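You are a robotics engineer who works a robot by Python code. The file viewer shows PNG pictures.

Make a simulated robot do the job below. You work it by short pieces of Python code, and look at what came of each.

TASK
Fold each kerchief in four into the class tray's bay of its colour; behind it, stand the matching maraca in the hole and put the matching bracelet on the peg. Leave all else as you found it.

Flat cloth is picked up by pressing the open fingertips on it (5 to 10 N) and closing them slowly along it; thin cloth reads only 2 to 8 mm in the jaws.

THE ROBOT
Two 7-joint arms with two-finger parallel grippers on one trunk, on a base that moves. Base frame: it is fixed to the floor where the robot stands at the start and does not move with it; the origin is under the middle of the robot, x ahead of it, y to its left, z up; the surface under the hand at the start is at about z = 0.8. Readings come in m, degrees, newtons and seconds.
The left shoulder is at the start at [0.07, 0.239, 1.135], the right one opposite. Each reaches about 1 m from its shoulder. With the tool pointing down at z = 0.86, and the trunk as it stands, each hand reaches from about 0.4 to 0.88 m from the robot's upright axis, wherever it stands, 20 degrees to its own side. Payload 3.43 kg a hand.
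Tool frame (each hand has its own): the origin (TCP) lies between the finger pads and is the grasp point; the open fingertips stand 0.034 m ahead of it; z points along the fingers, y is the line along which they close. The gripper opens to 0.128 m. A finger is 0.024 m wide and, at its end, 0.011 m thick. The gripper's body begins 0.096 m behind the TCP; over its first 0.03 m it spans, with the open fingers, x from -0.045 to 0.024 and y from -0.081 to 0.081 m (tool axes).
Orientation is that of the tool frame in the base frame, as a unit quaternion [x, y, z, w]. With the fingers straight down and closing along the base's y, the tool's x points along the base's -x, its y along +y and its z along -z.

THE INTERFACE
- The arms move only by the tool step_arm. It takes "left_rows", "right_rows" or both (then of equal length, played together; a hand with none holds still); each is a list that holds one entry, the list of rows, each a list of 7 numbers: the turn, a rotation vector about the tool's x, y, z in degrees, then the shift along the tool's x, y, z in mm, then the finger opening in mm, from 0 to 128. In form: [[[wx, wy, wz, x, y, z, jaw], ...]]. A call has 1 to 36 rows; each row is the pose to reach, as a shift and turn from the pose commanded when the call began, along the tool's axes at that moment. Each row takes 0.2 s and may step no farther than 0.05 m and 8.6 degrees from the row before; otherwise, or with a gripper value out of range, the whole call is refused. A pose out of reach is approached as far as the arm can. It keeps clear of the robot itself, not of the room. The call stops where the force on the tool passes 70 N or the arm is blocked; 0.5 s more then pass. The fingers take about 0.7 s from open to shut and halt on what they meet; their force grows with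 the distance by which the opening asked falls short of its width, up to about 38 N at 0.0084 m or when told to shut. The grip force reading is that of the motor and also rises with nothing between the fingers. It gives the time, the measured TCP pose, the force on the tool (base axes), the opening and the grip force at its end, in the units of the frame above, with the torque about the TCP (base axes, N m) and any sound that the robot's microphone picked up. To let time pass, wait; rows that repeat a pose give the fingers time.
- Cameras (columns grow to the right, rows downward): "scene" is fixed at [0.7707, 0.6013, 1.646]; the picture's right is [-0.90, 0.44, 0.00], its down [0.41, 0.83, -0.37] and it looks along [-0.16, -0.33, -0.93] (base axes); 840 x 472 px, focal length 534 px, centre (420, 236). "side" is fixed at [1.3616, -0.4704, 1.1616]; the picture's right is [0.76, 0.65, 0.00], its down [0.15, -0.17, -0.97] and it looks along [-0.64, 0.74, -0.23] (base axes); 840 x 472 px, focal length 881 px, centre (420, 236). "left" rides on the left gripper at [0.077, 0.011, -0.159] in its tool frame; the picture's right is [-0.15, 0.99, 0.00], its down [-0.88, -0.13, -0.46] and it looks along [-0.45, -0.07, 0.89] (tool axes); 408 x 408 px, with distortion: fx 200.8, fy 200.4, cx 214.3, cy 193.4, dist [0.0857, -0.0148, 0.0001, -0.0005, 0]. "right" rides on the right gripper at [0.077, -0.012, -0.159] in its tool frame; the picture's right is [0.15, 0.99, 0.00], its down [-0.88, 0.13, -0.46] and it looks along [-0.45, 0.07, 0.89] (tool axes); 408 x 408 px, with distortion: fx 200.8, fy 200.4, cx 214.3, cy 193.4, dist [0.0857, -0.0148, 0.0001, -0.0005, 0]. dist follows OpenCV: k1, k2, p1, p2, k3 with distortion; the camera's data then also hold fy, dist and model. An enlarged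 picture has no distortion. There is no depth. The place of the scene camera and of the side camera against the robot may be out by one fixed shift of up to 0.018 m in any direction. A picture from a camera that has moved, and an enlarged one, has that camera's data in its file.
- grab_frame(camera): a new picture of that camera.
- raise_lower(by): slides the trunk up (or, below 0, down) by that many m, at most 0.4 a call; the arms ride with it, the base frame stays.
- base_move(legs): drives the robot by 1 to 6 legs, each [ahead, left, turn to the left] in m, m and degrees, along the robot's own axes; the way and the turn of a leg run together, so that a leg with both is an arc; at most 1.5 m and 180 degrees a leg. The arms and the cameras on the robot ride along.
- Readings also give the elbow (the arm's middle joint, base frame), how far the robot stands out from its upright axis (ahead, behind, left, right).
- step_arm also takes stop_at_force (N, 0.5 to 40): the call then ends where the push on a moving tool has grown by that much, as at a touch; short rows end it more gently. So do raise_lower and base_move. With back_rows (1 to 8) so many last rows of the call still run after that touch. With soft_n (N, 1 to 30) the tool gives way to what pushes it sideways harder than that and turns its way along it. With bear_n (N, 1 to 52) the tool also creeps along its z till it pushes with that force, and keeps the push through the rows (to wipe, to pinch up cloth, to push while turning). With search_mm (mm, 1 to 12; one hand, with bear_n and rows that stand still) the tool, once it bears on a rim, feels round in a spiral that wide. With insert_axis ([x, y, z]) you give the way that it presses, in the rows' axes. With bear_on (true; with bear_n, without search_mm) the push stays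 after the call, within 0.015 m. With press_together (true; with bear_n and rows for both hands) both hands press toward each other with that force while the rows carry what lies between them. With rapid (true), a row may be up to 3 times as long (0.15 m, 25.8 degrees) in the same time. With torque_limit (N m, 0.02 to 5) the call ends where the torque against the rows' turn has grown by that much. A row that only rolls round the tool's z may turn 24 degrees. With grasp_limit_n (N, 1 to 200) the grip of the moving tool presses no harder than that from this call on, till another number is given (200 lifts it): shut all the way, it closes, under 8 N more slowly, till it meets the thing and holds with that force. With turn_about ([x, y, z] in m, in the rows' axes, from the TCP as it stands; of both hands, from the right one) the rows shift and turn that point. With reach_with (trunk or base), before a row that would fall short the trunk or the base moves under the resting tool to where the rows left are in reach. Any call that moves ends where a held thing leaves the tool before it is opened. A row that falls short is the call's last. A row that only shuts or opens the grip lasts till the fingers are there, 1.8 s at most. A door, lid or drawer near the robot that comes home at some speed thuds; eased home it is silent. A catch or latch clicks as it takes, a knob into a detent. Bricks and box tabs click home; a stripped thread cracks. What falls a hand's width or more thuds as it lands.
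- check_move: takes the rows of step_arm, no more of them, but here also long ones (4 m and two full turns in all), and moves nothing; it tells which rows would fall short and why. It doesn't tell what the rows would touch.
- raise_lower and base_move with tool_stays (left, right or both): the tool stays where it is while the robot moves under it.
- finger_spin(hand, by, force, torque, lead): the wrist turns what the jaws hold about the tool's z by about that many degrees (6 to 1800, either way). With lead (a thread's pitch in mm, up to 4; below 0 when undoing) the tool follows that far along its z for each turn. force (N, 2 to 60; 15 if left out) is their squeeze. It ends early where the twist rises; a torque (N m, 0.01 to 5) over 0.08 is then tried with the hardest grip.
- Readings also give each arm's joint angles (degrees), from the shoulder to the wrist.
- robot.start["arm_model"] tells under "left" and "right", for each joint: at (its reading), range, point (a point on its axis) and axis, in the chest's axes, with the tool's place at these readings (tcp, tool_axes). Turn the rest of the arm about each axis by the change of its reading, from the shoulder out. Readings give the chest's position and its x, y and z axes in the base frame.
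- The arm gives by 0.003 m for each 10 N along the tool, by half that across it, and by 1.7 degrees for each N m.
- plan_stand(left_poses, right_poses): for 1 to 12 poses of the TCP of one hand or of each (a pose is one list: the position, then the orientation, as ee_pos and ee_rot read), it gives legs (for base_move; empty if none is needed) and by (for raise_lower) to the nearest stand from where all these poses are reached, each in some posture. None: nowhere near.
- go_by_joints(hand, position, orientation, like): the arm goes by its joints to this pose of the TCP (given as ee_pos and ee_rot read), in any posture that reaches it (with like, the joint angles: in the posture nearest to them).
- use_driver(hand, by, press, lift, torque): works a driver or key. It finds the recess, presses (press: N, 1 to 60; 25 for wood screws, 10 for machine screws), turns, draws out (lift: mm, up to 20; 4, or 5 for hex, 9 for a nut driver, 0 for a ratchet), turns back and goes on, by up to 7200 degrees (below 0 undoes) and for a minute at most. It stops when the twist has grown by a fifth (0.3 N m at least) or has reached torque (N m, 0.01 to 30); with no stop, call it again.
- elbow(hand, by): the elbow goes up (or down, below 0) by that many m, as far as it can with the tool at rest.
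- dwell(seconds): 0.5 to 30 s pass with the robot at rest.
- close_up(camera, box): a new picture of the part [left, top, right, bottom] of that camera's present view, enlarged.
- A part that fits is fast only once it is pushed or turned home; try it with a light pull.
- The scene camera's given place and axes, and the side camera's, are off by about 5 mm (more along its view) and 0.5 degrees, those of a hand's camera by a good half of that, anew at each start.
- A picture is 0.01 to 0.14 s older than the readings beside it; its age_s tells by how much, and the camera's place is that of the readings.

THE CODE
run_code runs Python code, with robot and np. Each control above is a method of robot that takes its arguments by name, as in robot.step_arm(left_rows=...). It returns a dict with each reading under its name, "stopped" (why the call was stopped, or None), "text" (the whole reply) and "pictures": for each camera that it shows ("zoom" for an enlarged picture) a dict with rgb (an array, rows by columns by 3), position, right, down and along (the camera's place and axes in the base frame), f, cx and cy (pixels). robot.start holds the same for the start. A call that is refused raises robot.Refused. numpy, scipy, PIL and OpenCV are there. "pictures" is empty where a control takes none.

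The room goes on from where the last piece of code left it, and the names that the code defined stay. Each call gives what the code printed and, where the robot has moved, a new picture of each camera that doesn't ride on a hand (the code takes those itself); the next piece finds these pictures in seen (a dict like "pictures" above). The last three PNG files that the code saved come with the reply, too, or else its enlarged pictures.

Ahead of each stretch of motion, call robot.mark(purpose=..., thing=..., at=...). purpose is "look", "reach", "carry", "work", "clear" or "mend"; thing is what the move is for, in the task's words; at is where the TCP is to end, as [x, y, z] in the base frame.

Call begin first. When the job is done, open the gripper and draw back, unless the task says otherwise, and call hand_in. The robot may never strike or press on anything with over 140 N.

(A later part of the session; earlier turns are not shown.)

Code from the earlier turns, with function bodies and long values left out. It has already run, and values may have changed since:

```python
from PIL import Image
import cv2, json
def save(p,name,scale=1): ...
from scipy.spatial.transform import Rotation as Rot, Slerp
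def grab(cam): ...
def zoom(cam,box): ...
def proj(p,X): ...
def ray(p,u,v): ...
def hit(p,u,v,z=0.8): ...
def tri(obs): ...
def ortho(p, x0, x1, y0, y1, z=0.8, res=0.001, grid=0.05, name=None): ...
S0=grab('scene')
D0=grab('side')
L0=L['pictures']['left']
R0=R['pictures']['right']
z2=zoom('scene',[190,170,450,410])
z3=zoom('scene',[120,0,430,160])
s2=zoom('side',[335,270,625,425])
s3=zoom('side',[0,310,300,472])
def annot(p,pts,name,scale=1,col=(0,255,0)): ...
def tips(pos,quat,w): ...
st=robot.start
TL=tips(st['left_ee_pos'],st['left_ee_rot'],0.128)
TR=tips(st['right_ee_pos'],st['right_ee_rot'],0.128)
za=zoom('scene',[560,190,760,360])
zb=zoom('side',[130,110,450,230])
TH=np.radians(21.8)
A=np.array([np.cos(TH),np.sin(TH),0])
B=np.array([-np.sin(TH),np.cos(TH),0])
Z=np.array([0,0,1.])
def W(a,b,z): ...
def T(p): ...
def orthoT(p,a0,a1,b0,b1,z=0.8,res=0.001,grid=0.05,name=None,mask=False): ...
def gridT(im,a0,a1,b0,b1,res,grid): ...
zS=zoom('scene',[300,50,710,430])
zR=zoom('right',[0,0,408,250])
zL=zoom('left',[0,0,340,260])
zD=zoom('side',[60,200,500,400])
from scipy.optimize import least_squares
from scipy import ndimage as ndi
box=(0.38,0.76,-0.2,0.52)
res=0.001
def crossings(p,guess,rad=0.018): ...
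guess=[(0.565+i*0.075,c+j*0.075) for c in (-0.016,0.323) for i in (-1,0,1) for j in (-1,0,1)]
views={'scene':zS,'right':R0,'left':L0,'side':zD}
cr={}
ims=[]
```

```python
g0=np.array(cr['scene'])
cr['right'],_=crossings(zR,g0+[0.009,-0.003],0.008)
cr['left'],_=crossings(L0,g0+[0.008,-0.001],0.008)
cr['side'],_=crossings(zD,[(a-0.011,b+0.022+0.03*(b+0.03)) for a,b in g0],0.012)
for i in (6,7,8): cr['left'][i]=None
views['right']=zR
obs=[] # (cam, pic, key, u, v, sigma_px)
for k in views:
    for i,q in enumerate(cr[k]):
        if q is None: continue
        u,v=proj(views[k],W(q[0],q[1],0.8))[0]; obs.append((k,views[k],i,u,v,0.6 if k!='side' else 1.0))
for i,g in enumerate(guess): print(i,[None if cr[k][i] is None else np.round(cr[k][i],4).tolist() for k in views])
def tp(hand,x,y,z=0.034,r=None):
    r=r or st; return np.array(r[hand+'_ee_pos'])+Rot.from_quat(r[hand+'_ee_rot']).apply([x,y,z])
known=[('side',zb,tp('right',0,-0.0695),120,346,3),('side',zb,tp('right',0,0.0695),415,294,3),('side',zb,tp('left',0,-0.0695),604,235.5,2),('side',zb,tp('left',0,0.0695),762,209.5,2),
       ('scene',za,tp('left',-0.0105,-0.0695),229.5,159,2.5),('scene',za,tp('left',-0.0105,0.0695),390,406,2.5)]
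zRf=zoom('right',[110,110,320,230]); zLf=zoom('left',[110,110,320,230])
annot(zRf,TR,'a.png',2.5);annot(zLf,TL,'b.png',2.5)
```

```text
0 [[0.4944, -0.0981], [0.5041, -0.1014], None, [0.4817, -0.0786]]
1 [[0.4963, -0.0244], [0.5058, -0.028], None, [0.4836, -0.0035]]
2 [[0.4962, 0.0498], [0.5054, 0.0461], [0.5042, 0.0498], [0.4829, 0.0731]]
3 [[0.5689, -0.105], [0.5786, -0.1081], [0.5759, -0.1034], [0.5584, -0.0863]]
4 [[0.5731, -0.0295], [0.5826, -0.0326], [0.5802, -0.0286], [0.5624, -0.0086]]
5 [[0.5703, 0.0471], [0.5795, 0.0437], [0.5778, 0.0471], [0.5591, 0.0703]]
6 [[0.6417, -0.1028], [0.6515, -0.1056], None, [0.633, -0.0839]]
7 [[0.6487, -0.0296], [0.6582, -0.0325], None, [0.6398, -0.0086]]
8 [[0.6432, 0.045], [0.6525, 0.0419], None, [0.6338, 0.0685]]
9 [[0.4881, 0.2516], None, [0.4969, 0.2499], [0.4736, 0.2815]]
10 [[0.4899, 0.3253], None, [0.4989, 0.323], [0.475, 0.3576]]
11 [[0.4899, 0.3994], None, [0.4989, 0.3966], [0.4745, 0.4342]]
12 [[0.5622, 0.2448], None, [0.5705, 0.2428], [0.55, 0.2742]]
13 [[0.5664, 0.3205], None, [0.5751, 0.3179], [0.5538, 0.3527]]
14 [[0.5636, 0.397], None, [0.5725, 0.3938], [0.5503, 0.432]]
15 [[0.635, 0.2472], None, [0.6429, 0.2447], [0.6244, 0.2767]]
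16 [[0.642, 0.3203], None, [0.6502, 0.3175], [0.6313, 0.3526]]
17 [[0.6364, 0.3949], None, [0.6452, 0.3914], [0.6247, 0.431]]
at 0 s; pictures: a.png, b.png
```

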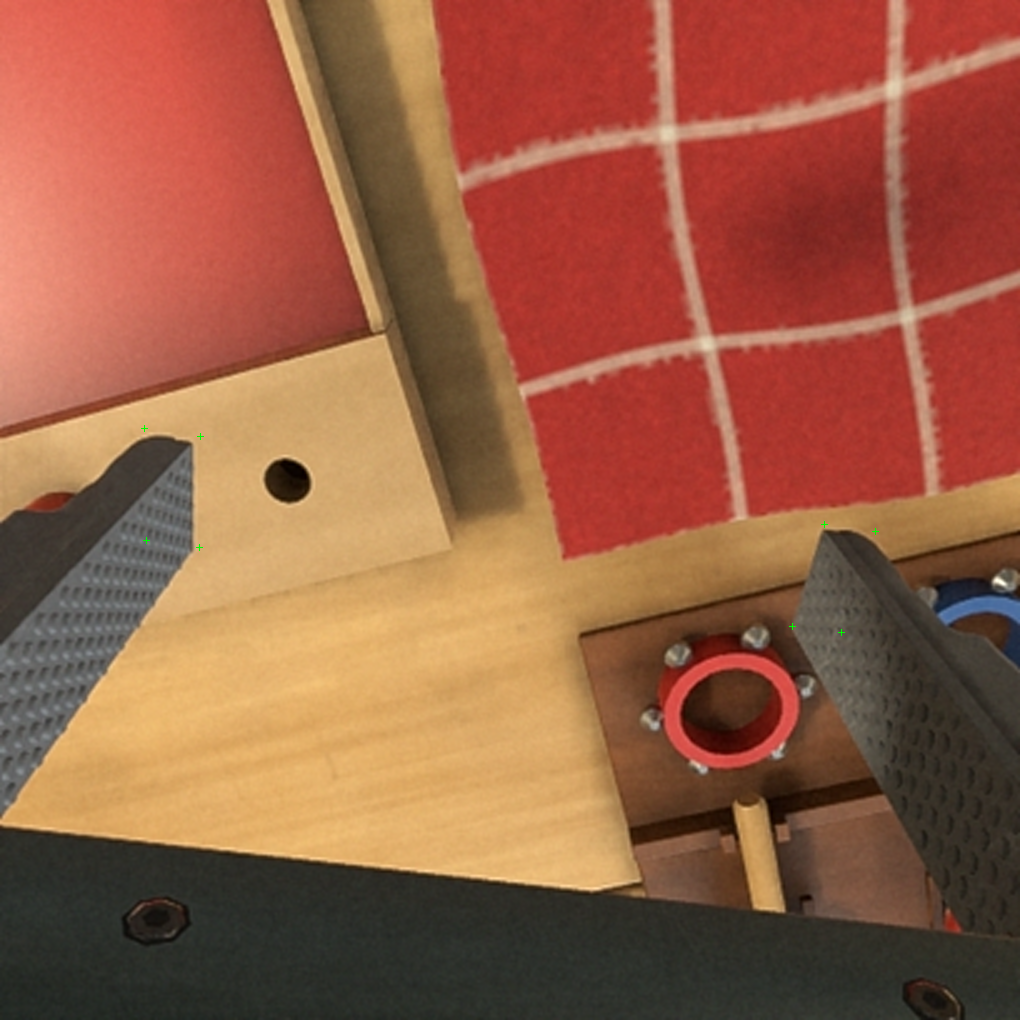

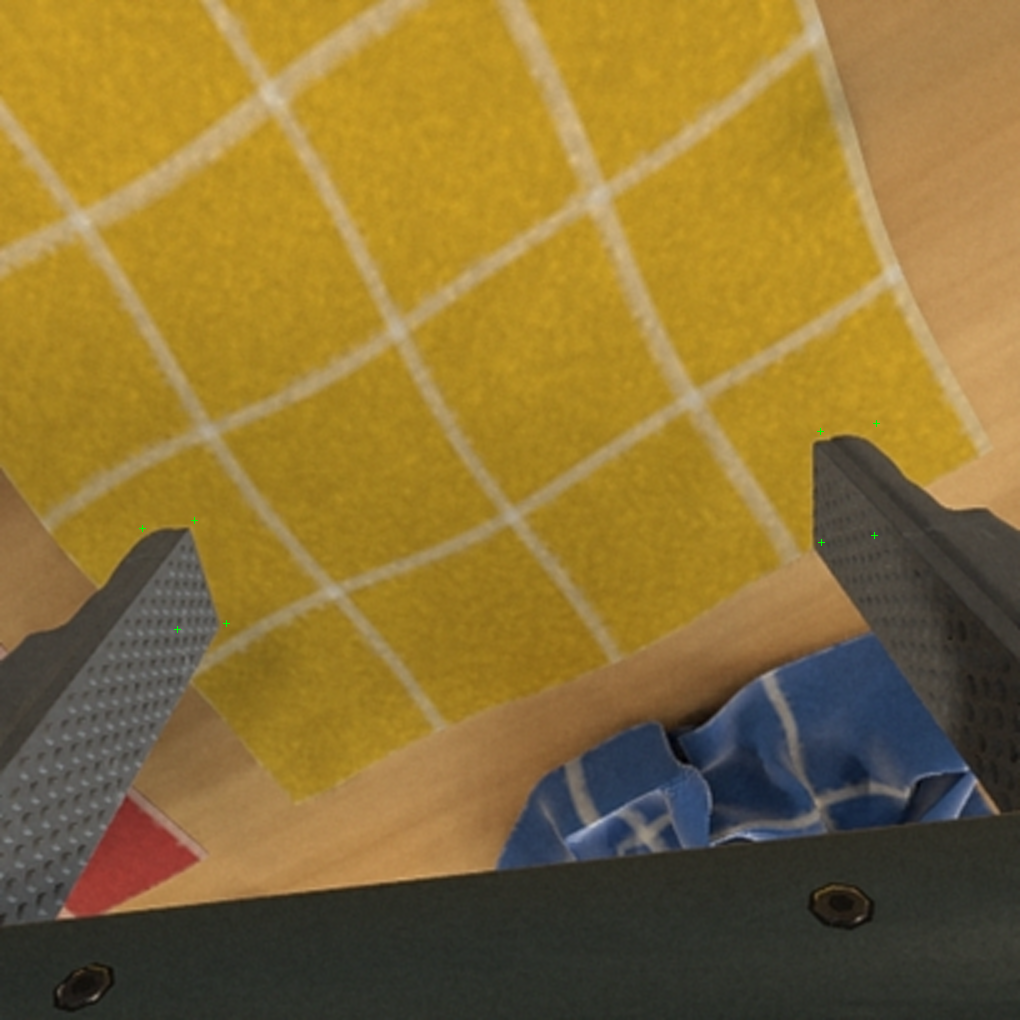

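```python
hw=0.0113
for (x,y,u,v) in [(hw,-.064,192,443),(-hw,-.064,193,549),(hw,.064,825,531),(-hw,.064,795,627)]:
    known.append(('right',zRf,tp('right',x,y),u/2.5,v/2.5,0.8))
for (x,y,u,v) in [(hw,-.064,189,528),(-hw,-.064,219,624),(hw,.064,814,443),(-hw,.064,815,545)]:
    known.append(('left',zLf,tp('left',x,y),u/2.5,v/2.5,0.8))
CAL={k:np.zeros(6) for k in ('scene','side','left','right')}
def fix(p,cam,c=None):
    c=CAL[cam] if c is None else c
    M=np.stack([p['right'],p['down'],p['along']],1).astype(float)
    U,_,Vt=np.linalg.svd(M);M=U@Vt
    M2=M@Rot.from_rotvec(c[3:]).as_matrix()
    q=dict(p);q['position']=np.array(p['position'])+M@c[:3];q['right'],q['down'],q['along']=M2.T;q['cam']=cam
    return q
cams=['scene','side','left','right']
def bundle(obs,known,flat,z0prior=(0.8,0.01),free={}):
    keys=sorted(set(o[2] for o in obs),key=str)
    X0=[]
    for k in keys:
        os_=[o for o in obs if o[2]==k]
        if k in flat: X0.append(hit(fix(os_[0][1],os_[0][0]),os_[0][3],os_[0][4],0.8))
        else: X0.append(tri([(fix(o[1],o[0]),o[3],o[4]) for o in os_])[0])
    x0=np.concatenate([np.concatenate([CAL[c] for c in cams]),np.zeros(3),[z0prior[0]],np.ravel(X0)])
    def f(x):
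        C={c:x[6*i:6*i+6] for i,c in enumerate(cams)};sh=x[24:27];z0=x[27];X=dict(zip(keys,x[28:].reshape(-1,3)))
        r=[];cache={}
        def fx(p,c):
            if id(p) not in cache: cache[id(p)]=fix(p,c,C[c])
            return cache[id(p)]
        for c,p,k,u,v,s in obs: r+=list((proj(fx(p,c),X[k])[0]-[u,v])/s)
        for c,p,P,u,v,s in known: r+=list((proj(fx(p,c),P)[0]-[u,v])/s)
        for k in keys:
            if k in flat: r.append((X[k][2]-z0)/0.0003)
        r.append((z0-z0prior[0])/z0prior[1]); r+=list(sh/0.01)
        for c,p in (('scene',S0),('side',D0)):
            M=np.stack([p['right'],p['down'],p['along']],1)
            r+=list((C[c][:3]-M.T@sh)/[0.003,0.003,0.006]); r+=list(C[c][3:]/np.radians(0.35))
        for c in ('left','right'): r+=list(C[c][:3]/[0.0017,0.0017,0.003]); r+=list(C[c][3:]/np.radians(0.2))
        return np.array(r)
    s=least_squares(f,x0,x_scale=0.001,loss='soft_l1',f_scale=2.0)
    for i,c in enumerate(cams): CAL[c]=s.x[6*i:6*i+6]; print(c,(CAL[c][:3]*1000).round(1),np.degrees(CAL[c][3:]).round(2))
    print('shift',s.x[24:27].round(4),'z0',s.x[27].round(4),'rms',np.sqrt(np.mean(s.fun**2)).round(2))
    n=2*len(obs); print('known res',s.fun[n:n+2*len(known)].round(1))
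    return dict(zip(keys,s.x[28:].reshape(-1,3))),s
X,sol=bundle(obs,known,set(range(18)))
for k in range(18): print(k,T(X[k]).round(4))
```

```text
scene [-3.8  5.8 -1.1] [ 0.03 -0.19 -0.14]
side [ 7.9  5.4 -1.6] [-0.2  -0.06 -0.08]
left [ 1.6 -1.3 -0.7] [-0.05 -0.09 -0.35]
right [-0.5 -0.1  2.4] [0.29 0.26 0.13]
shift [ 0.0063  0.003  -0.0038] z0 0.7993 rms 0.34
known res [ 0.6 -0.6  0.1 -0.6 -0.3 -0.2 -0.4 -0.8  0.9 -0.3  0.5 -0.3  0.8  0.2
 -0.  -0.1 -0.7 -0.2 -0.8  0.3  0.6 -0.4  0.5 -0.4 -0.1 -0.4 -0.4  0.7]
0 [ 0.5035 -0.1     0.7994]
1 [ 0.5052 -0.0265  0.7993]
2 [0.5048 0.0478 0.7993]
3 [ 0.5779 -0.1067  0.7993]
4 [ 0.582  -0.0311  0.7993]
5 [0.579  0.0454 0.7993]
6 [ 0.6507 -0.1042  0.7994]
7 [ 0.6576 -0.0311  0.7994]
8 [0.652  0.0435 0.7994]
9 [0.4964 0.2496 0.7993]
10 [0.498  0.3232 0.7993]
11 [0.4978 0.3971 0.7993]
12 [0.5704 0.2431 0.7993]
13 [0.5745 0.3186 0.7993]
14 [0.5715 0.3949 0.7993]
15 [0.6431 0.2456 0.7993]
16 [0.6499 0.3187 0.7993]
17 [0.6442 0.3931 0.7994]
at 0 s; pictures: none, as the robot has not moved
```

```python
def G(cam): return fix(grab(cam),cam)
def ZM(cam,box): return fix(zoom(cam,box),cam)
z3f=fix(z3,'scene');s3f=fix(s3,'side');zRff=fix(zRf,'right');z2f=fix(z2,'scene');s2f=fix(s2,'side');zRc=fix(zR,'right')
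def show(n,o): X,e=tri(o); print(n,T(X).round(4),e); return X
show('red hole',[(z3f,515,290),(s3f,599,193),(zRff,288/2.5,480/2.5)])
show('yel hole',[(z3f,329,144),(s3f,242,441),(zRc,135/2,422/2)])
show('red peg top',[(z3f,414,187),(s3f,447,186)])
show('block corner top far',[(z3f,528,369),(s3f,773,155),(zRff,451/2.5,549/2.5)])
show('block corner top near',[(z3f,611,291),(s3f,574,131),(zRff,386/2.5,334/2.5)])
show('tray near-left inner top',[(z3f,787,129),(s3f,146,96),(zRc,276/2,9/2)])
show('tray near-left inner floor',[(z3f,774,141),(s3f,151,147),(zRc,277/2,25/2)])
show('red ring top',[(z2f,397,79),(s2f,204,241),(zRff,732/2.5,711/2.5)])
show('blue ring top',[(z2f,480,150),(s2f,284,158)])
show('yel ring top',[(z2f,572,227),(s2f,352,84)])
show('yel head',[(z2f,263,205),(s2f,614,281)])
show('red head',[(z2f,349,284),(s2f,659,187)])
show('blue head',[(z2f,437,368),(s2f,697,110)])
show('yel handle end',[(z2f,355,116),(s2f,322,249)])
show('red handle end',[(z2f,440,190),(s2f,393,162)])
show('blue handle end',[(z2f,531,268),(s2f,452,90)])
orthoT(G('scene'),0.38,1.1,-0.75,0.2,z=0.835,name='a.png')
orthoT(zRc,0.38,0.9,-0.75,0.2,z=0.835,name='b.png')
```

```text
red hole [ 0.6545 -0.2624  0.834 ] [0.0007, 0.0001, 0.0007]
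yel hole [ 0.6584 -0.4471  0.8339] [0.0013, 0.0001, 0.0013]
red peg top [ 0.6566 -0.348   0.8697] [0.0001, 0.0001]
block corner top far [ 0.6929 -0.2117  0.8345] [0.0013, 0.0011, 0.0006]
block corner top near [ 0.6133 -0.2137  0.8344] [0.0012, 0.0008, 0.0006]
tray near-left inner top [ 0.4301 -0.2226  0.8282] [0.0008, 0.001, 0.0017]
tray near-left inner floor [ 0.4339 -0.2292  0.8117] [0.0032, 0.0017, 0.003]
red ring top [ 0.7962 -0.1197  0.8236] [0.0007, 0.0011, 0.0012]
blue ring top [ 0.7949 -0.0212  0.8239] [0.0005, 0.0005]
yel ring top [0.7921 0.0817 0.8243] [0.0006, 0.0006]
yel head [ 0.9477 -0.1174  0.8274] [0.0004, 0.0004]
red head [ 0.9451 -0.0165  0.8276] [0.0001, 0.0001]
blue head [0.9436 0.0825 0.8281] [0.0005, 0.0005]
yel handle end [ 0.8434 -0.1205  0.8269] [0.0009, 0.0009]
red handle end [ 0.8411 -0.02    0.8267] [0.0008, 0.0008]
blue handle end [0.8383 0.0809 0.8264] [0.0004, 0.0004]
at 0 s; pictures: a.png, b.png
```

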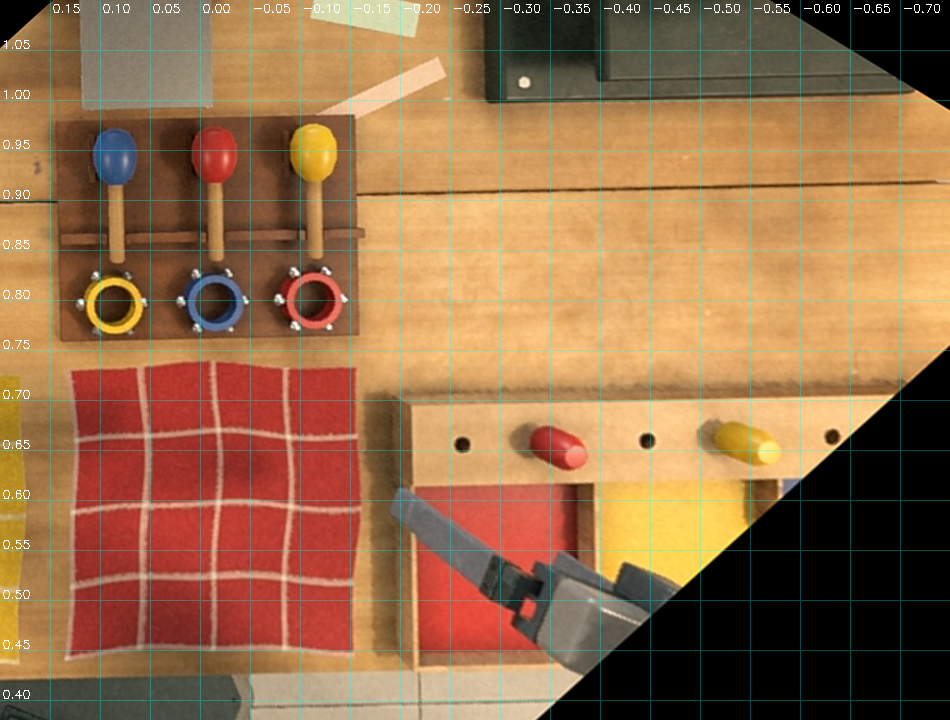

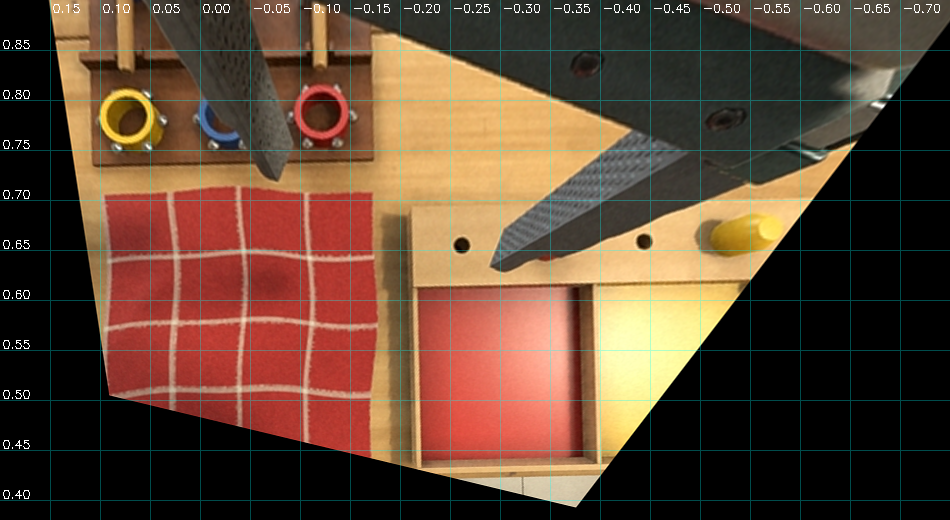

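```python
TH=np.radians(23.0)
A=np.array([np.cos(TH),np.sin(TH),0]);B=np.array([-np.sin(TH),np.cos(TH),0])
ZT=0.799
state=dict(robot.start)
def upd(r):
    for k,v in r.items():
        if k not in('pictures','text'): state[k]=v
    return r
def cur(h): return np.array(state[h+'_ee_pos'],float),Rot.from_quat(state[h+'_ee_rot']),state[h+'_gripper_width']*1000
DOWN=Rot.from_quat([0,1,0,0])
def ori(yaw=0,lean=0,to=0):
    # yaw 0: closing along B, camera toward the robot; lean: the hand's back leans by so many deg toward table direction 'to' (0=+A, 90=+B)
    r=Rot.from_euler('z',np.degrees(TH)+yaw,degrees=True)*DOWN
    d=np.cos(np.radians(to))*A+np.sin(np.radians(to))*B
    return Rot.from_rotvec(np.cross(Z,d)*np.radians(lean))*r
def tip(a,b,h,r,jaw):  # pose from the fingertip centre, h over the table
    return (W(a,b,ZT+h)-r.apply([0,0,0.034]),r,jaw)
JAW={'left':128.,'right':128.}
def traj(start,keys,smooth=0.4):
    # keys: (t,pos,rot,jaw); returns poses each 0.2 s
    ts=np.array([0]+[k[0] for k in keys]);P=np.array([start[0]]+[k[1] for k in keys]);J=np.array([start[2]]+[k[3] for k in keys],float)
    Rs=Rot.concatenate([start[1]]+[k[2] for k in keys]);sl=Slerp(ts,Rs)
    n=int(np.ceil((ts[-1]+smooth)/0.2-1e-6));out=[]
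    for i in range(1,n+1):
        tt=np.clip(i*0.2-np.linspace(0,smooth,9),0,ts[-1])
        out.append((np.array([np.interp(tt,ts,P[:,j]).mean() for j in range(3)]),sl(tt).mean(),float(np.interp(tt,ts,J).mean())))
    return out
def torows(base,poses):
    p0,r0=base[0],base[1];rows=[]
    for p,r,j in poses:
        rows.append([round(float(x),3) for x in list(np.degrees((r0.inv()*r).as_rotvec()))+list(r0.inv().apply(p-p0)*1000)+[min(128,max(0,j))]])
    return rows
def steps(base,poses):
    q=[base]+poses
    return max(np.linalg.norm(b[0]-a[0]) for a,b in zip(q,q[1:])),max(np.degrees((a[1].inv()*b[1]).magnitude()) for a,b in zip(q,q[1:]))
def build(smooth=0.4,**hk):
    kw={};ps={}
    for h,keys in hk.items():
        if keys is None: continue
        p,r,_=cur(h);b=(p,r,JAW[h]);ps[h]=(b,traj(b,keys,smooth))
    n=max(len(v[1]) for v in ps.values())
    for h,(b,poses) in ps.items():
        poses=poses+[poses[-1]]*(n-len(poses));s=steps(b,poses)
        print(h,'rows',n,'max step %.3f m %.1f deg'%s)
        kw[h+'_rows']=[torows(b,poses)]
    return kw
def rep(r=None):
    for h in('left','right'):
        p,q,w=cur(h);t=T(p+q.apply([0,0,0.034]))
        print(h,'tip a,b,h',np.round([t[0],t[1],t[2]-ZT],4),'w %.1f'%w,'gf',state[h+'_gripper_force'],'F',state[h+'_wrist_force'],'J',state[h+'_joint angles'],'elb',state[h+'_elbow'])
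    print('t',state['time'],'base',state['robot x, y, heading'],'chest',state['chest position'],'stopped',state['stopped'])
    if r is not None:
        known_=set(robot.start.keys())
        print({k:v for k,v in r.items() if k not in known_})
def go(left=None,right=None,smooth=0.4,check=False,**opt):
    kw=build(smooth,left=left,right=right)
    if check:
        print(robot.check_move(**kw)['text']);return
    r=upd(robot.step_arm(**kw,**opt))
    for h in('left','right'):
        if h+'_rows' in kw: JAW[h]=kw[h+'_rows'][0][-1][6]
    rep(r);return r
def K(t,pose): return (t,)+tuple(pose)
zSf=fix(zS,'scene')
orthoT(zSf,0.38,0.78,-0.25,0.55,name='a.png',res=0.0006)
for k in range(18): print(k,T(X[k]).round(4))
```

```text
0 [ 0.5013 -0.1106  0.7994]
1 [ 0.5046 -0.0371  0.7993]
2 [0.5057 0.0372 0.7993]
3 [ 0.5756 -0.1188  0.7993]
4 [ 0.5812 -0.0433  0.7993]
5 [0.5798 0.0333 0.7993]
6 [ 0.6484 -0.1178  0.7994]
7 [ 0.6568 -0.0448  0.7994]
8 [0.6527 0.0298 0.7994]
9 [0.5015 0.2392 0.7993]
10 [0.5046 0.3127 0.7993]
11 [0.506  0.3866 0.7993]
12 [0.5754 0.2311 0.7993]
13 [0.5811 0.3065 0.7993]
14 [0.5796 0.3828 0.7993]
15 [0.6481 0.2321 0.7993]
16 [0.6564 0.305  0.7993]
17 [0.6523 0.3795 0.7994]
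at 0 s; pictures: a.png
```

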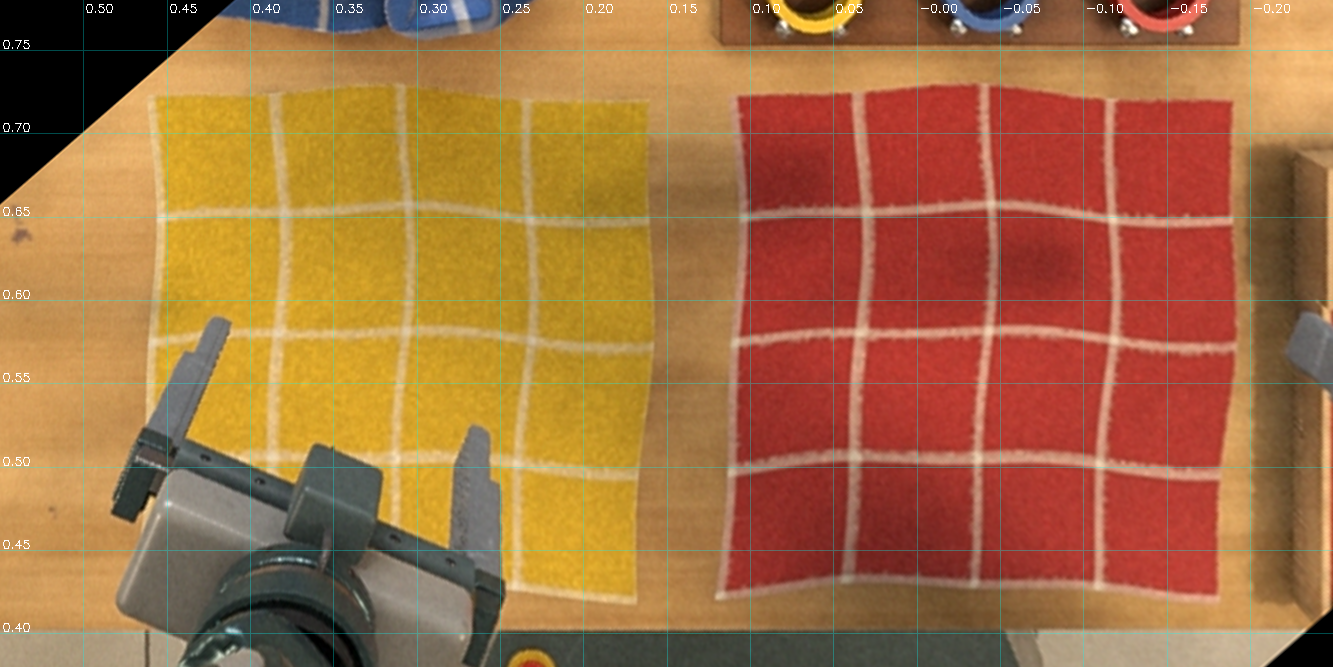

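```python
rF=ori(-90)
kl=[K(1.8,tip(0.576,0.065,0.06,rF,48)),K(2.4,tip(0.576,0.065,0.006,rF,48))]
kr=[K(1.8,tip(0.572,-0.145,0.06,rF,48)),K(2.4,tip(0.572,-0.145,0.006,rF,48))]
go(kl,kr,check=True)
def ext(k,b): return k+[K(3.4,tip(0.67,b,0.145,rF,0)),K(5.4,tip(0.50,b,0.018,ori(-90,30,180),0))]
go(ext(kl,0.065),ext(kr,-0.145),check=True)
rep()
```

```text
left rows 14 max step 0.031 m 7.4 deg
right rows 14 max step 0.018 m 7.4 deg
every row is in reach
left rows 29 max step 0.034 m 7.4 deg
right rows 29 max step 0.034 m 7.4 deg
left hand would fall short: row 26, 27, 28, 29 (row 26: joint 4 at its end (1 is at the shoulder); short by 0.012 m and 2.0 degrees; the last pose is in reach with the trunk moved by 0.15 m; with reach_with the robot looks for a place from which the rows are in reach)
left tip a,b,h [0.6123 0.3292 0.1445] w 128.0 gf 0.1 F [0.0, 0.0, 0.0] J [134.3, 86.2, -123.4, 114.3, 96.7, -98.8, 27.7] elb [0.122, 0.665, 1.161]
right tip a,b,h [ 0.6322 -0.1909  0.1849] w 128.0 gf 0.0 F [0.0, 0.0, 0.0] J [96.0, 2.1, -79.6, 68.9, -88.3, 101.9, -112.4] elb [0.496, -0.223, 1.186]
t 0.0 base [0.0012, -0.0034, -0.2] chest [0.0042, 0.0027, 1.1349] stopped None
at 0 s; pictures: scene, side
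```

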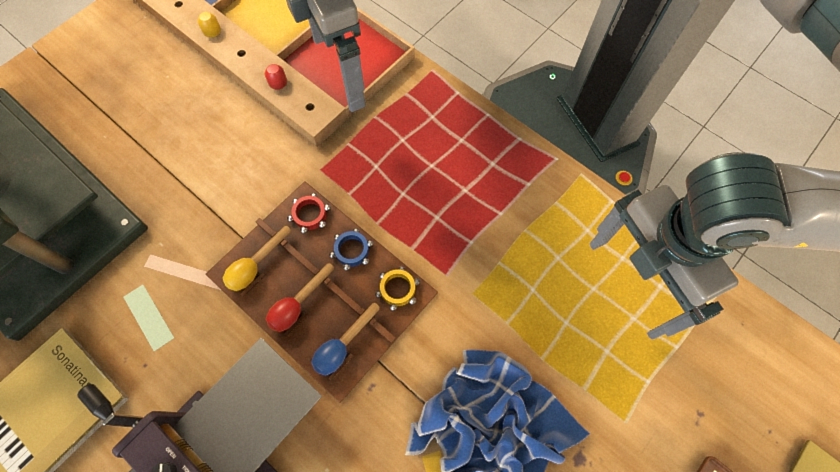

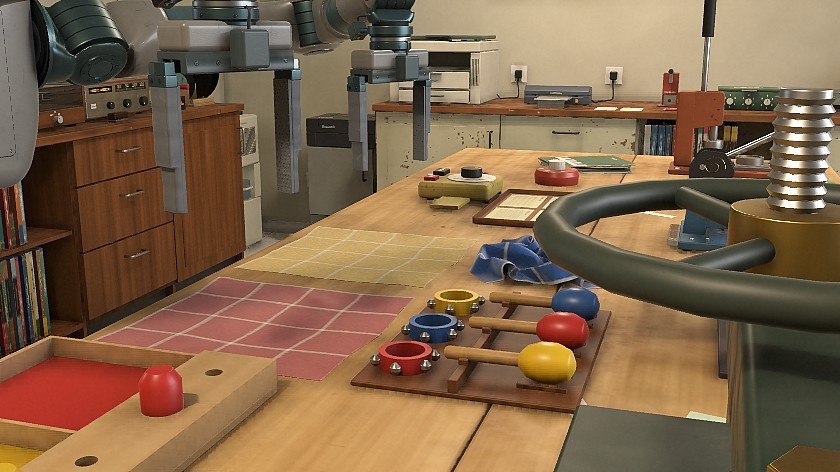

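```python
def ext(k,b,a1,ln): return k+[K(3.4,tip(a1+0.17,b,0.145,rF,0)),K(5.2,tip(a1,b,0.016,ori(-90,ln,180),0)),K(5.8,tip(a1-0.03,b,0.08,ori(-90,ln,180),20))]
for a1,ln in((0.52,22),(0.53,25),(0.53,20)):
    go(ext(kl,0.065,a1,ln),ext(kr,-0.145,a1,ln),check=True)
```

```text
left rows 31 max step 0.036 m 7.4 deg
right rows 31 max step 0.036 m 7.4 deg
left hand would fall short: row 27, 28, 29, 30, 31 (row 27: joint 4 at its end (1 is at the shoulder); short by 0.01 m and 1.0 degrees; the last pose is in reach with the trunk moved by -0.2 m; with reach_with the robot looks for a place from which the rows are in reach)
left rows 31 max step 0.037 m 7.4 deg
right rows 31 max step 0.038 m 7.4 deg
left hand would fall short: row 27, 28, 29, 30, 31 (row 27: joint 4 at its end (1 is at the shoulder); short by 0.011 m and 1.0 degrees; the last pose is in reach with the trunk moved by -0.2 m; with reach_with the robot looks for a place from which the rows are in reach)
left rows 31 max step 0.037 m 7.4 deg
right rows 31 max step 0.038 m 7.4 deg
left hand would fall short: row 28, 29, 30, 31 (row 28: joint 4 at its end (1 is at the shoulder); short by 0.012 m and 1.0 degrees; the last pose is in reach with the trunk moved by -0.15 m; with reach_with the robot looks for a place from which the rows are in reach)
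at 0 s; pictures: scene, side
```

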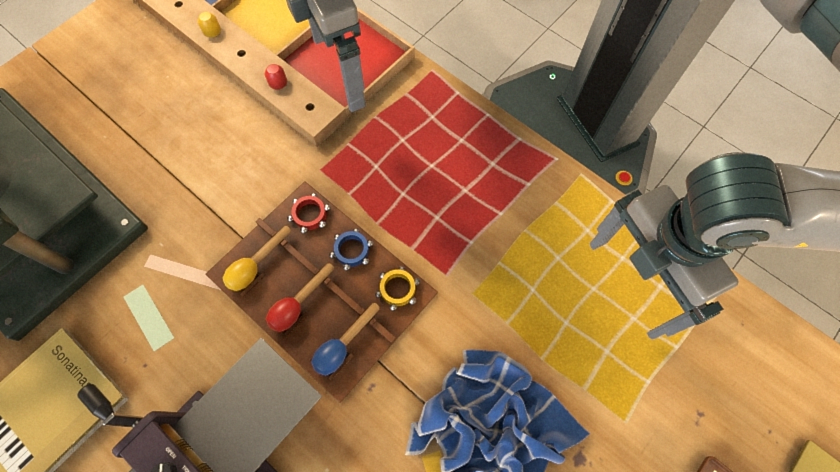

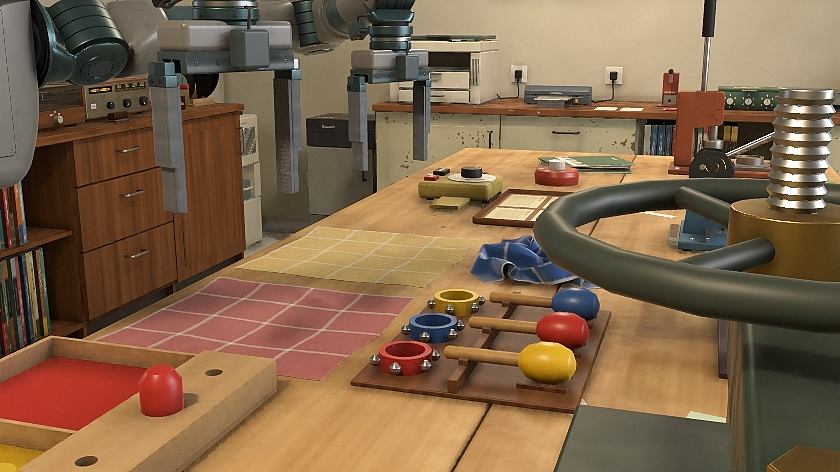

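```python
robot.mark(purpose='reach',thing='yellow kerchief',at=tip(0.572,0.205,0.0,rF,0)[0].round(3).tolist())
r=upd(robot.base_move(legs=[[-0.013,0.071,25]])); rep(r); print(r['text'])
```

```text
left tip a,b,h [0.4169 0.6279 0.1443] w 128.0 gf 0.0 F [0.1, 0.0, -0.5] J [134.3, 86.2, -123.3, 114.2, 96.8, -98.9, 27.6] elb [-0.196, 0.72, 1.161]
right tip a,b,h [0.6537 0.1644 0.1847] w 128.0 gf 0.0 F [0.2, 0.1, -0.2] J [96.0, 2.0, -79.7, 68.7, -88.3, 101.9, -112.5] elb [0.516, 0.072, 1.186]
t 2.1 base [-0.0261, 0.0659, 24.9] chest [-0.0255, 0.0701, 1.1349] stopped None
{}
time: 2.1
left_ee_pos: [0.1386, 0.7409, 0.9773]
left_ee_rot: [-0.215, 0.977, 0.0, -0.002]
left_wrist_force: [0.1, 0.0, -0.5]
left_torque: [0.01, 0.01, 0.0]
left_gripper_width: 0.128
left_gripper_force: 0.0
left_joint angles: [134.3, 86.2, -123.3, 114.2, 96.8, -98.9, 27.6]
left_elbow: [-0.196, 0.72, 1.161]
right_ee_pos: [0.5375, 0.4069, 1.0177]
right_ee_rot: [-0.215, 0.977, -0.002, 0.0]
right_wrist_force: [0.2, 0.1, -0.2]
right_torque: [-0.03, 0.03, 0.01]
right_gripper_width: 0.128
right_gripper_force: 0.0
right_joint angles: [96.0, 2.0, -79.7, 68.7, -88.3, 101.9, -112.5]
right_elbow: [0.516, 0.072, 1.186]
trunk travel left (down, up): [-0.615, 0.325]
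robot x, y, heading: [-0.0261, 0.0659, 24.9]
stands out: [0.71, 0.3, 0.74, 0.3]
chest position: [-0.0255, 0.0701, 1.1349]
chest axes: [[0.9075, 0.4201, -0.0035], [-0.4201, 0.9075, -0.0029], [0.002, 0.0042, 1.0]]
at 2 s; pictures: scene, side
```

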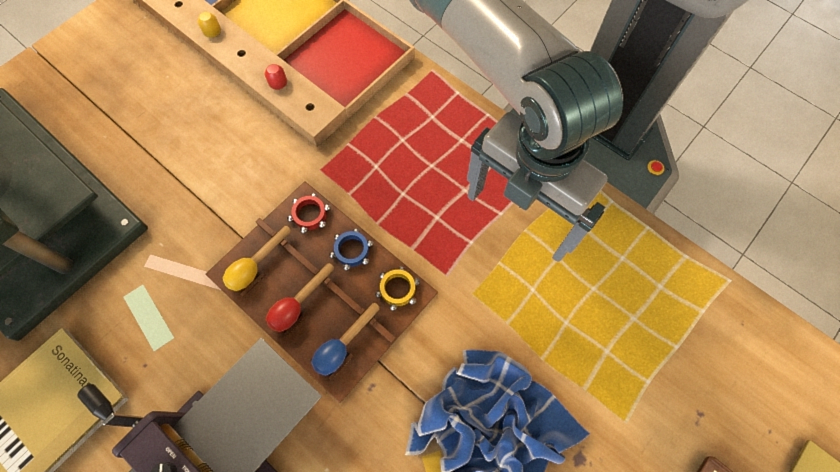

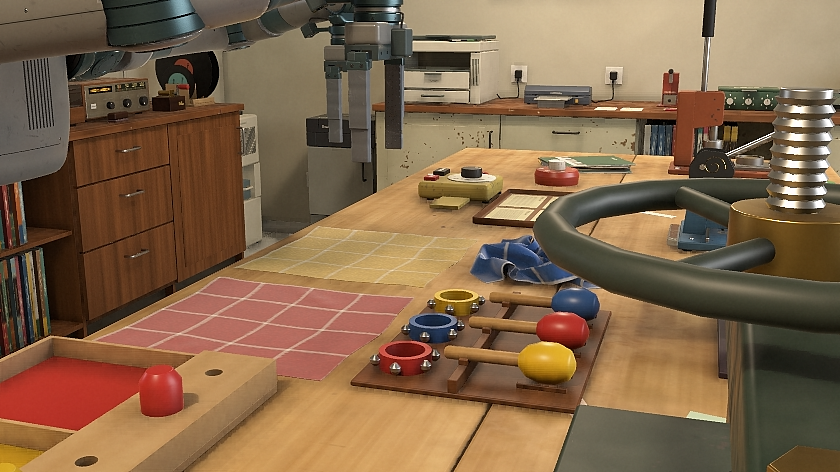

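```python
R1=G('right');L1=G('left')
box=(0.38,0.76,-0.2,0.52)
gT=[T(X[k])[:2] for k in range(18)]
for n,p in(('right',R1),('left',L1)):
    c,_=crossings(p,gT,0.008)
    print(n,[(i,(1000*(np.array(q)-gT[i])).round(1).tolist()) for i,q in enumerate(c) if q])
kl=[K(1.8,tip(0.575,0.412,0.06,rF,48)),K(2.4,tip(0.575,0.412,0.006,rF,48))]
kr=[K(1.8,tip(0.572,0.202,0.06,rF,48)),K(2.4,tip(0.572,0.202,0.006,rF,48))]
for a1,ln in((0.50,25),(0.51,30)):
    go(ext(kl,0.412,a1,ln),ext(kr,0.202,a1,ln),check=True)
save(R1,'a.png',2);save(L1,'b.png',2)
```

```text
right [(2, [0.1, 1.0]), (3, [-0.1, 2.1]), (4, [-0.2, 1.7]), (5, [-0.2, 1.2]), (6, [-0.5, 2.4]), (7, [-0.6, 2.1]), (8, [-0.6, 1.6]), (9, [-0.1, 0.3]), (10, [-0.2, 0.1]), (11, [-0.4, 0.0]), (12, [-0.2, 0.1]), (13, [-0.3, -0.0]), (14, [-0.4, -0.4]), (15, [-0.4, 0.1]), (16, [-0.6, -0.3]), (17, [-0.4, -0.3])]
left [(9, [-1.5, 1.3]), (10, [-1.3, 1.4]), (11, [-1.4, 1.3]), (12, [-1.6, 1.2]), (13, [-1.6, 1.2])]
left rows 31 max step 0.034 m 10.2 deg
right rows 31 max step 0.034 m 10.2 deg
left hand would fall short: row 31 (row 31: joint 4 at its end (1 is at the shoulder); short by 0.005 m and 0.0 degrees; the last pose is in reach with the trunk moved by -0.05 m; with reach_with the robot looks for a place from which the rows are in reach)
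left rows 31 max step 0.035 m 10.2 deg
right rows 31 max step 0.035 m 10.2 deg
left hand would fall short: row 30, 31 (row 30: joint 4 at its end (1 is at the shoulder); short by 0.018 m and 0.0 degrees; the last pose is in reach with the trunk moved by 0.1 m; with reach_with the robot looks for a place from which the rows are in reach)
at 2 s; pictures: scene, side, a.png, b.png
```

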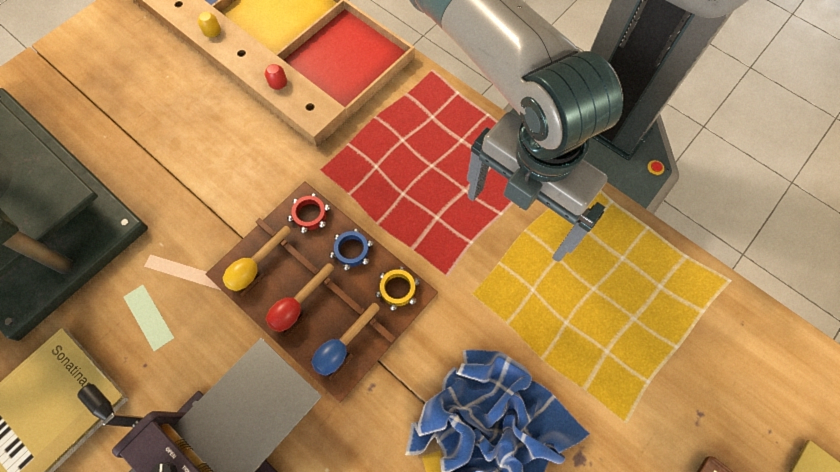

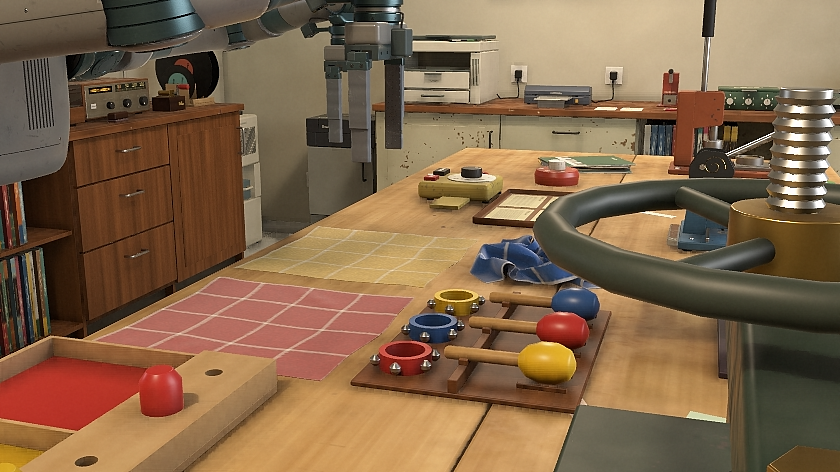

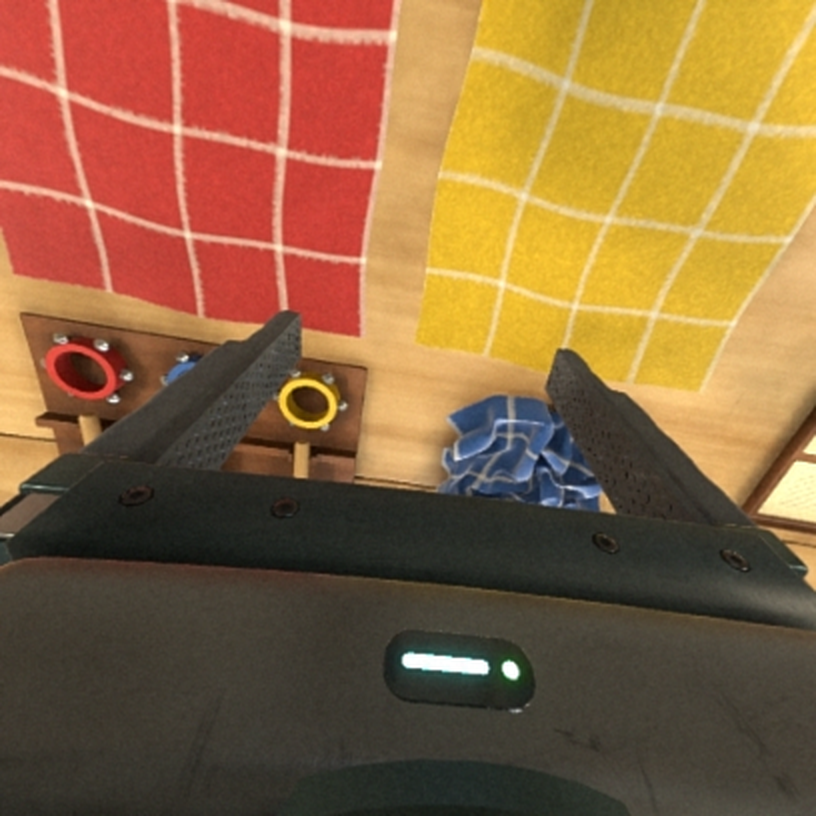

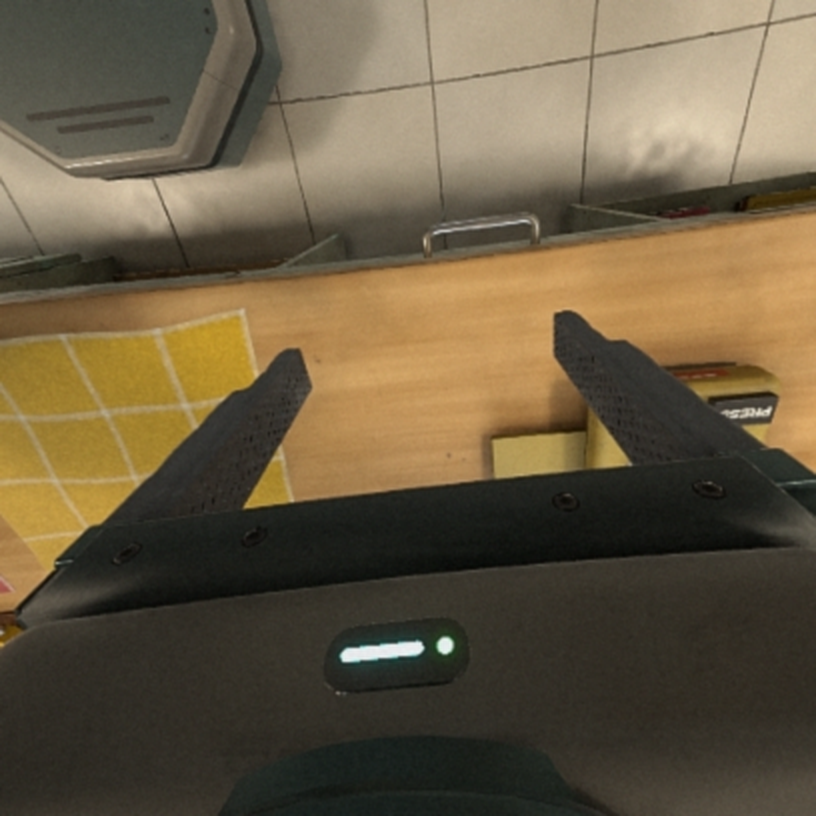

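```python
kl=[K(2.3,tip(0.575,0.412,0.035,rF,48)),K(2.7,tip(0.575,0.412,0.006,rF,48))]
kr=[K(2.3,tip(0.572,0.202,0.035,rF,48)),K(2.7,tip(0.572,0.202,0.006,rF,48))]
robot.mark(purpose='reach',thing='yellow kerchief',at=kr[-1][1].round(3).tolist())
r=go(kl,kr); print(r['text'])
save(G('left'),'a.png',2);save(G('right'),'b.png',2);save(ZM('side',[230,170,490,316]),'c.png')
```

```text
left rows 16 max step 0.025 m 8.0 deg
right rows 16 max step 0.015 m 8.0 deg
left tip a,b,h [0.5743 0.4105 0.0078] w 49.1 gf 0.2 F [0.1, 0.8, 0.5] J [104.7, 50.2, -119.8, 105.6, 94.3, -69.7, -39.5] elb [0.069, 0.716, 1.194]
right tip a,b,h [0.5721 0.2015 0.0059] w 48.8 gf 0.0 F [-0.9, 0.3, 0.0] J [81.8, 1.5, -87.5, 84.1, -98.5, 91.4, -5.7] elb [0.513, 0.075, 1.075]
t 6.5 base [-0.0261, 0.0659, 24.9] chest [-0.024, 0.0693, 1.134] stopped None
{"left joints allow a turn about the tool's z of": [130.0, -210.0], "right joints allow a turn about the tool's z of": [180.0, -160.0]}
time: 6.5
left_ee_pos: [0.3683, 0.6023, 0.8408]
left_ee_rot: [0.551, 0.834, -0.001, 0.0]
left_wrist_force: [0.1, 0.8, 0.5]
left_torque: [-0.17, 0.0, 0.01]
left_gripper_width: 0.0491
left_gripper_force: 0.2
left_joint angles: [104.7, 50.2, -119.8, 105.6, 94.3, -69.7, -39.5]
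left_elbow: [0.069, 0.716, 1.194]
right_ee_pos: [0.4479, 0.4092, 0.8389]
right_ee_rot: [0.553, 0.833, -0.002, 0.001]
right_wrist_force: [-0.9, 0.3, 0.0]
right_torque: [-0.07, -0.16, 0.01]
right_gripper_width: 0.0488
right_gripper_force: 0.0
right_joint angles: [81.8, 1.5, -87.5, 84.1, -98.5, 91.4, -5.7]
right_elbow: [0.513, 0.075, 1.075]
left joints allow a turn about the tool's z of: [130.0, -210.0]
right joints allow a turn about the tool's z of: [180.0, -160.0]
trunk travel left (down, up): [-0.615, 0.325]
robot x, y, heading: [-0.0261, 0.0659, 24.9]
stands out: [0.65, 0.3, 0.64, 0.3]
chest position: [-0.024, 0.0693, 1.134]
chest axes: [[0.9077, 0.4197, -0.0044], [-0.4197, 0.9077, -0.0017], [0.0033, 0.0034, 1.0]]
at 7 s; pictures: scene, side, a.png, b.png, c.png
```

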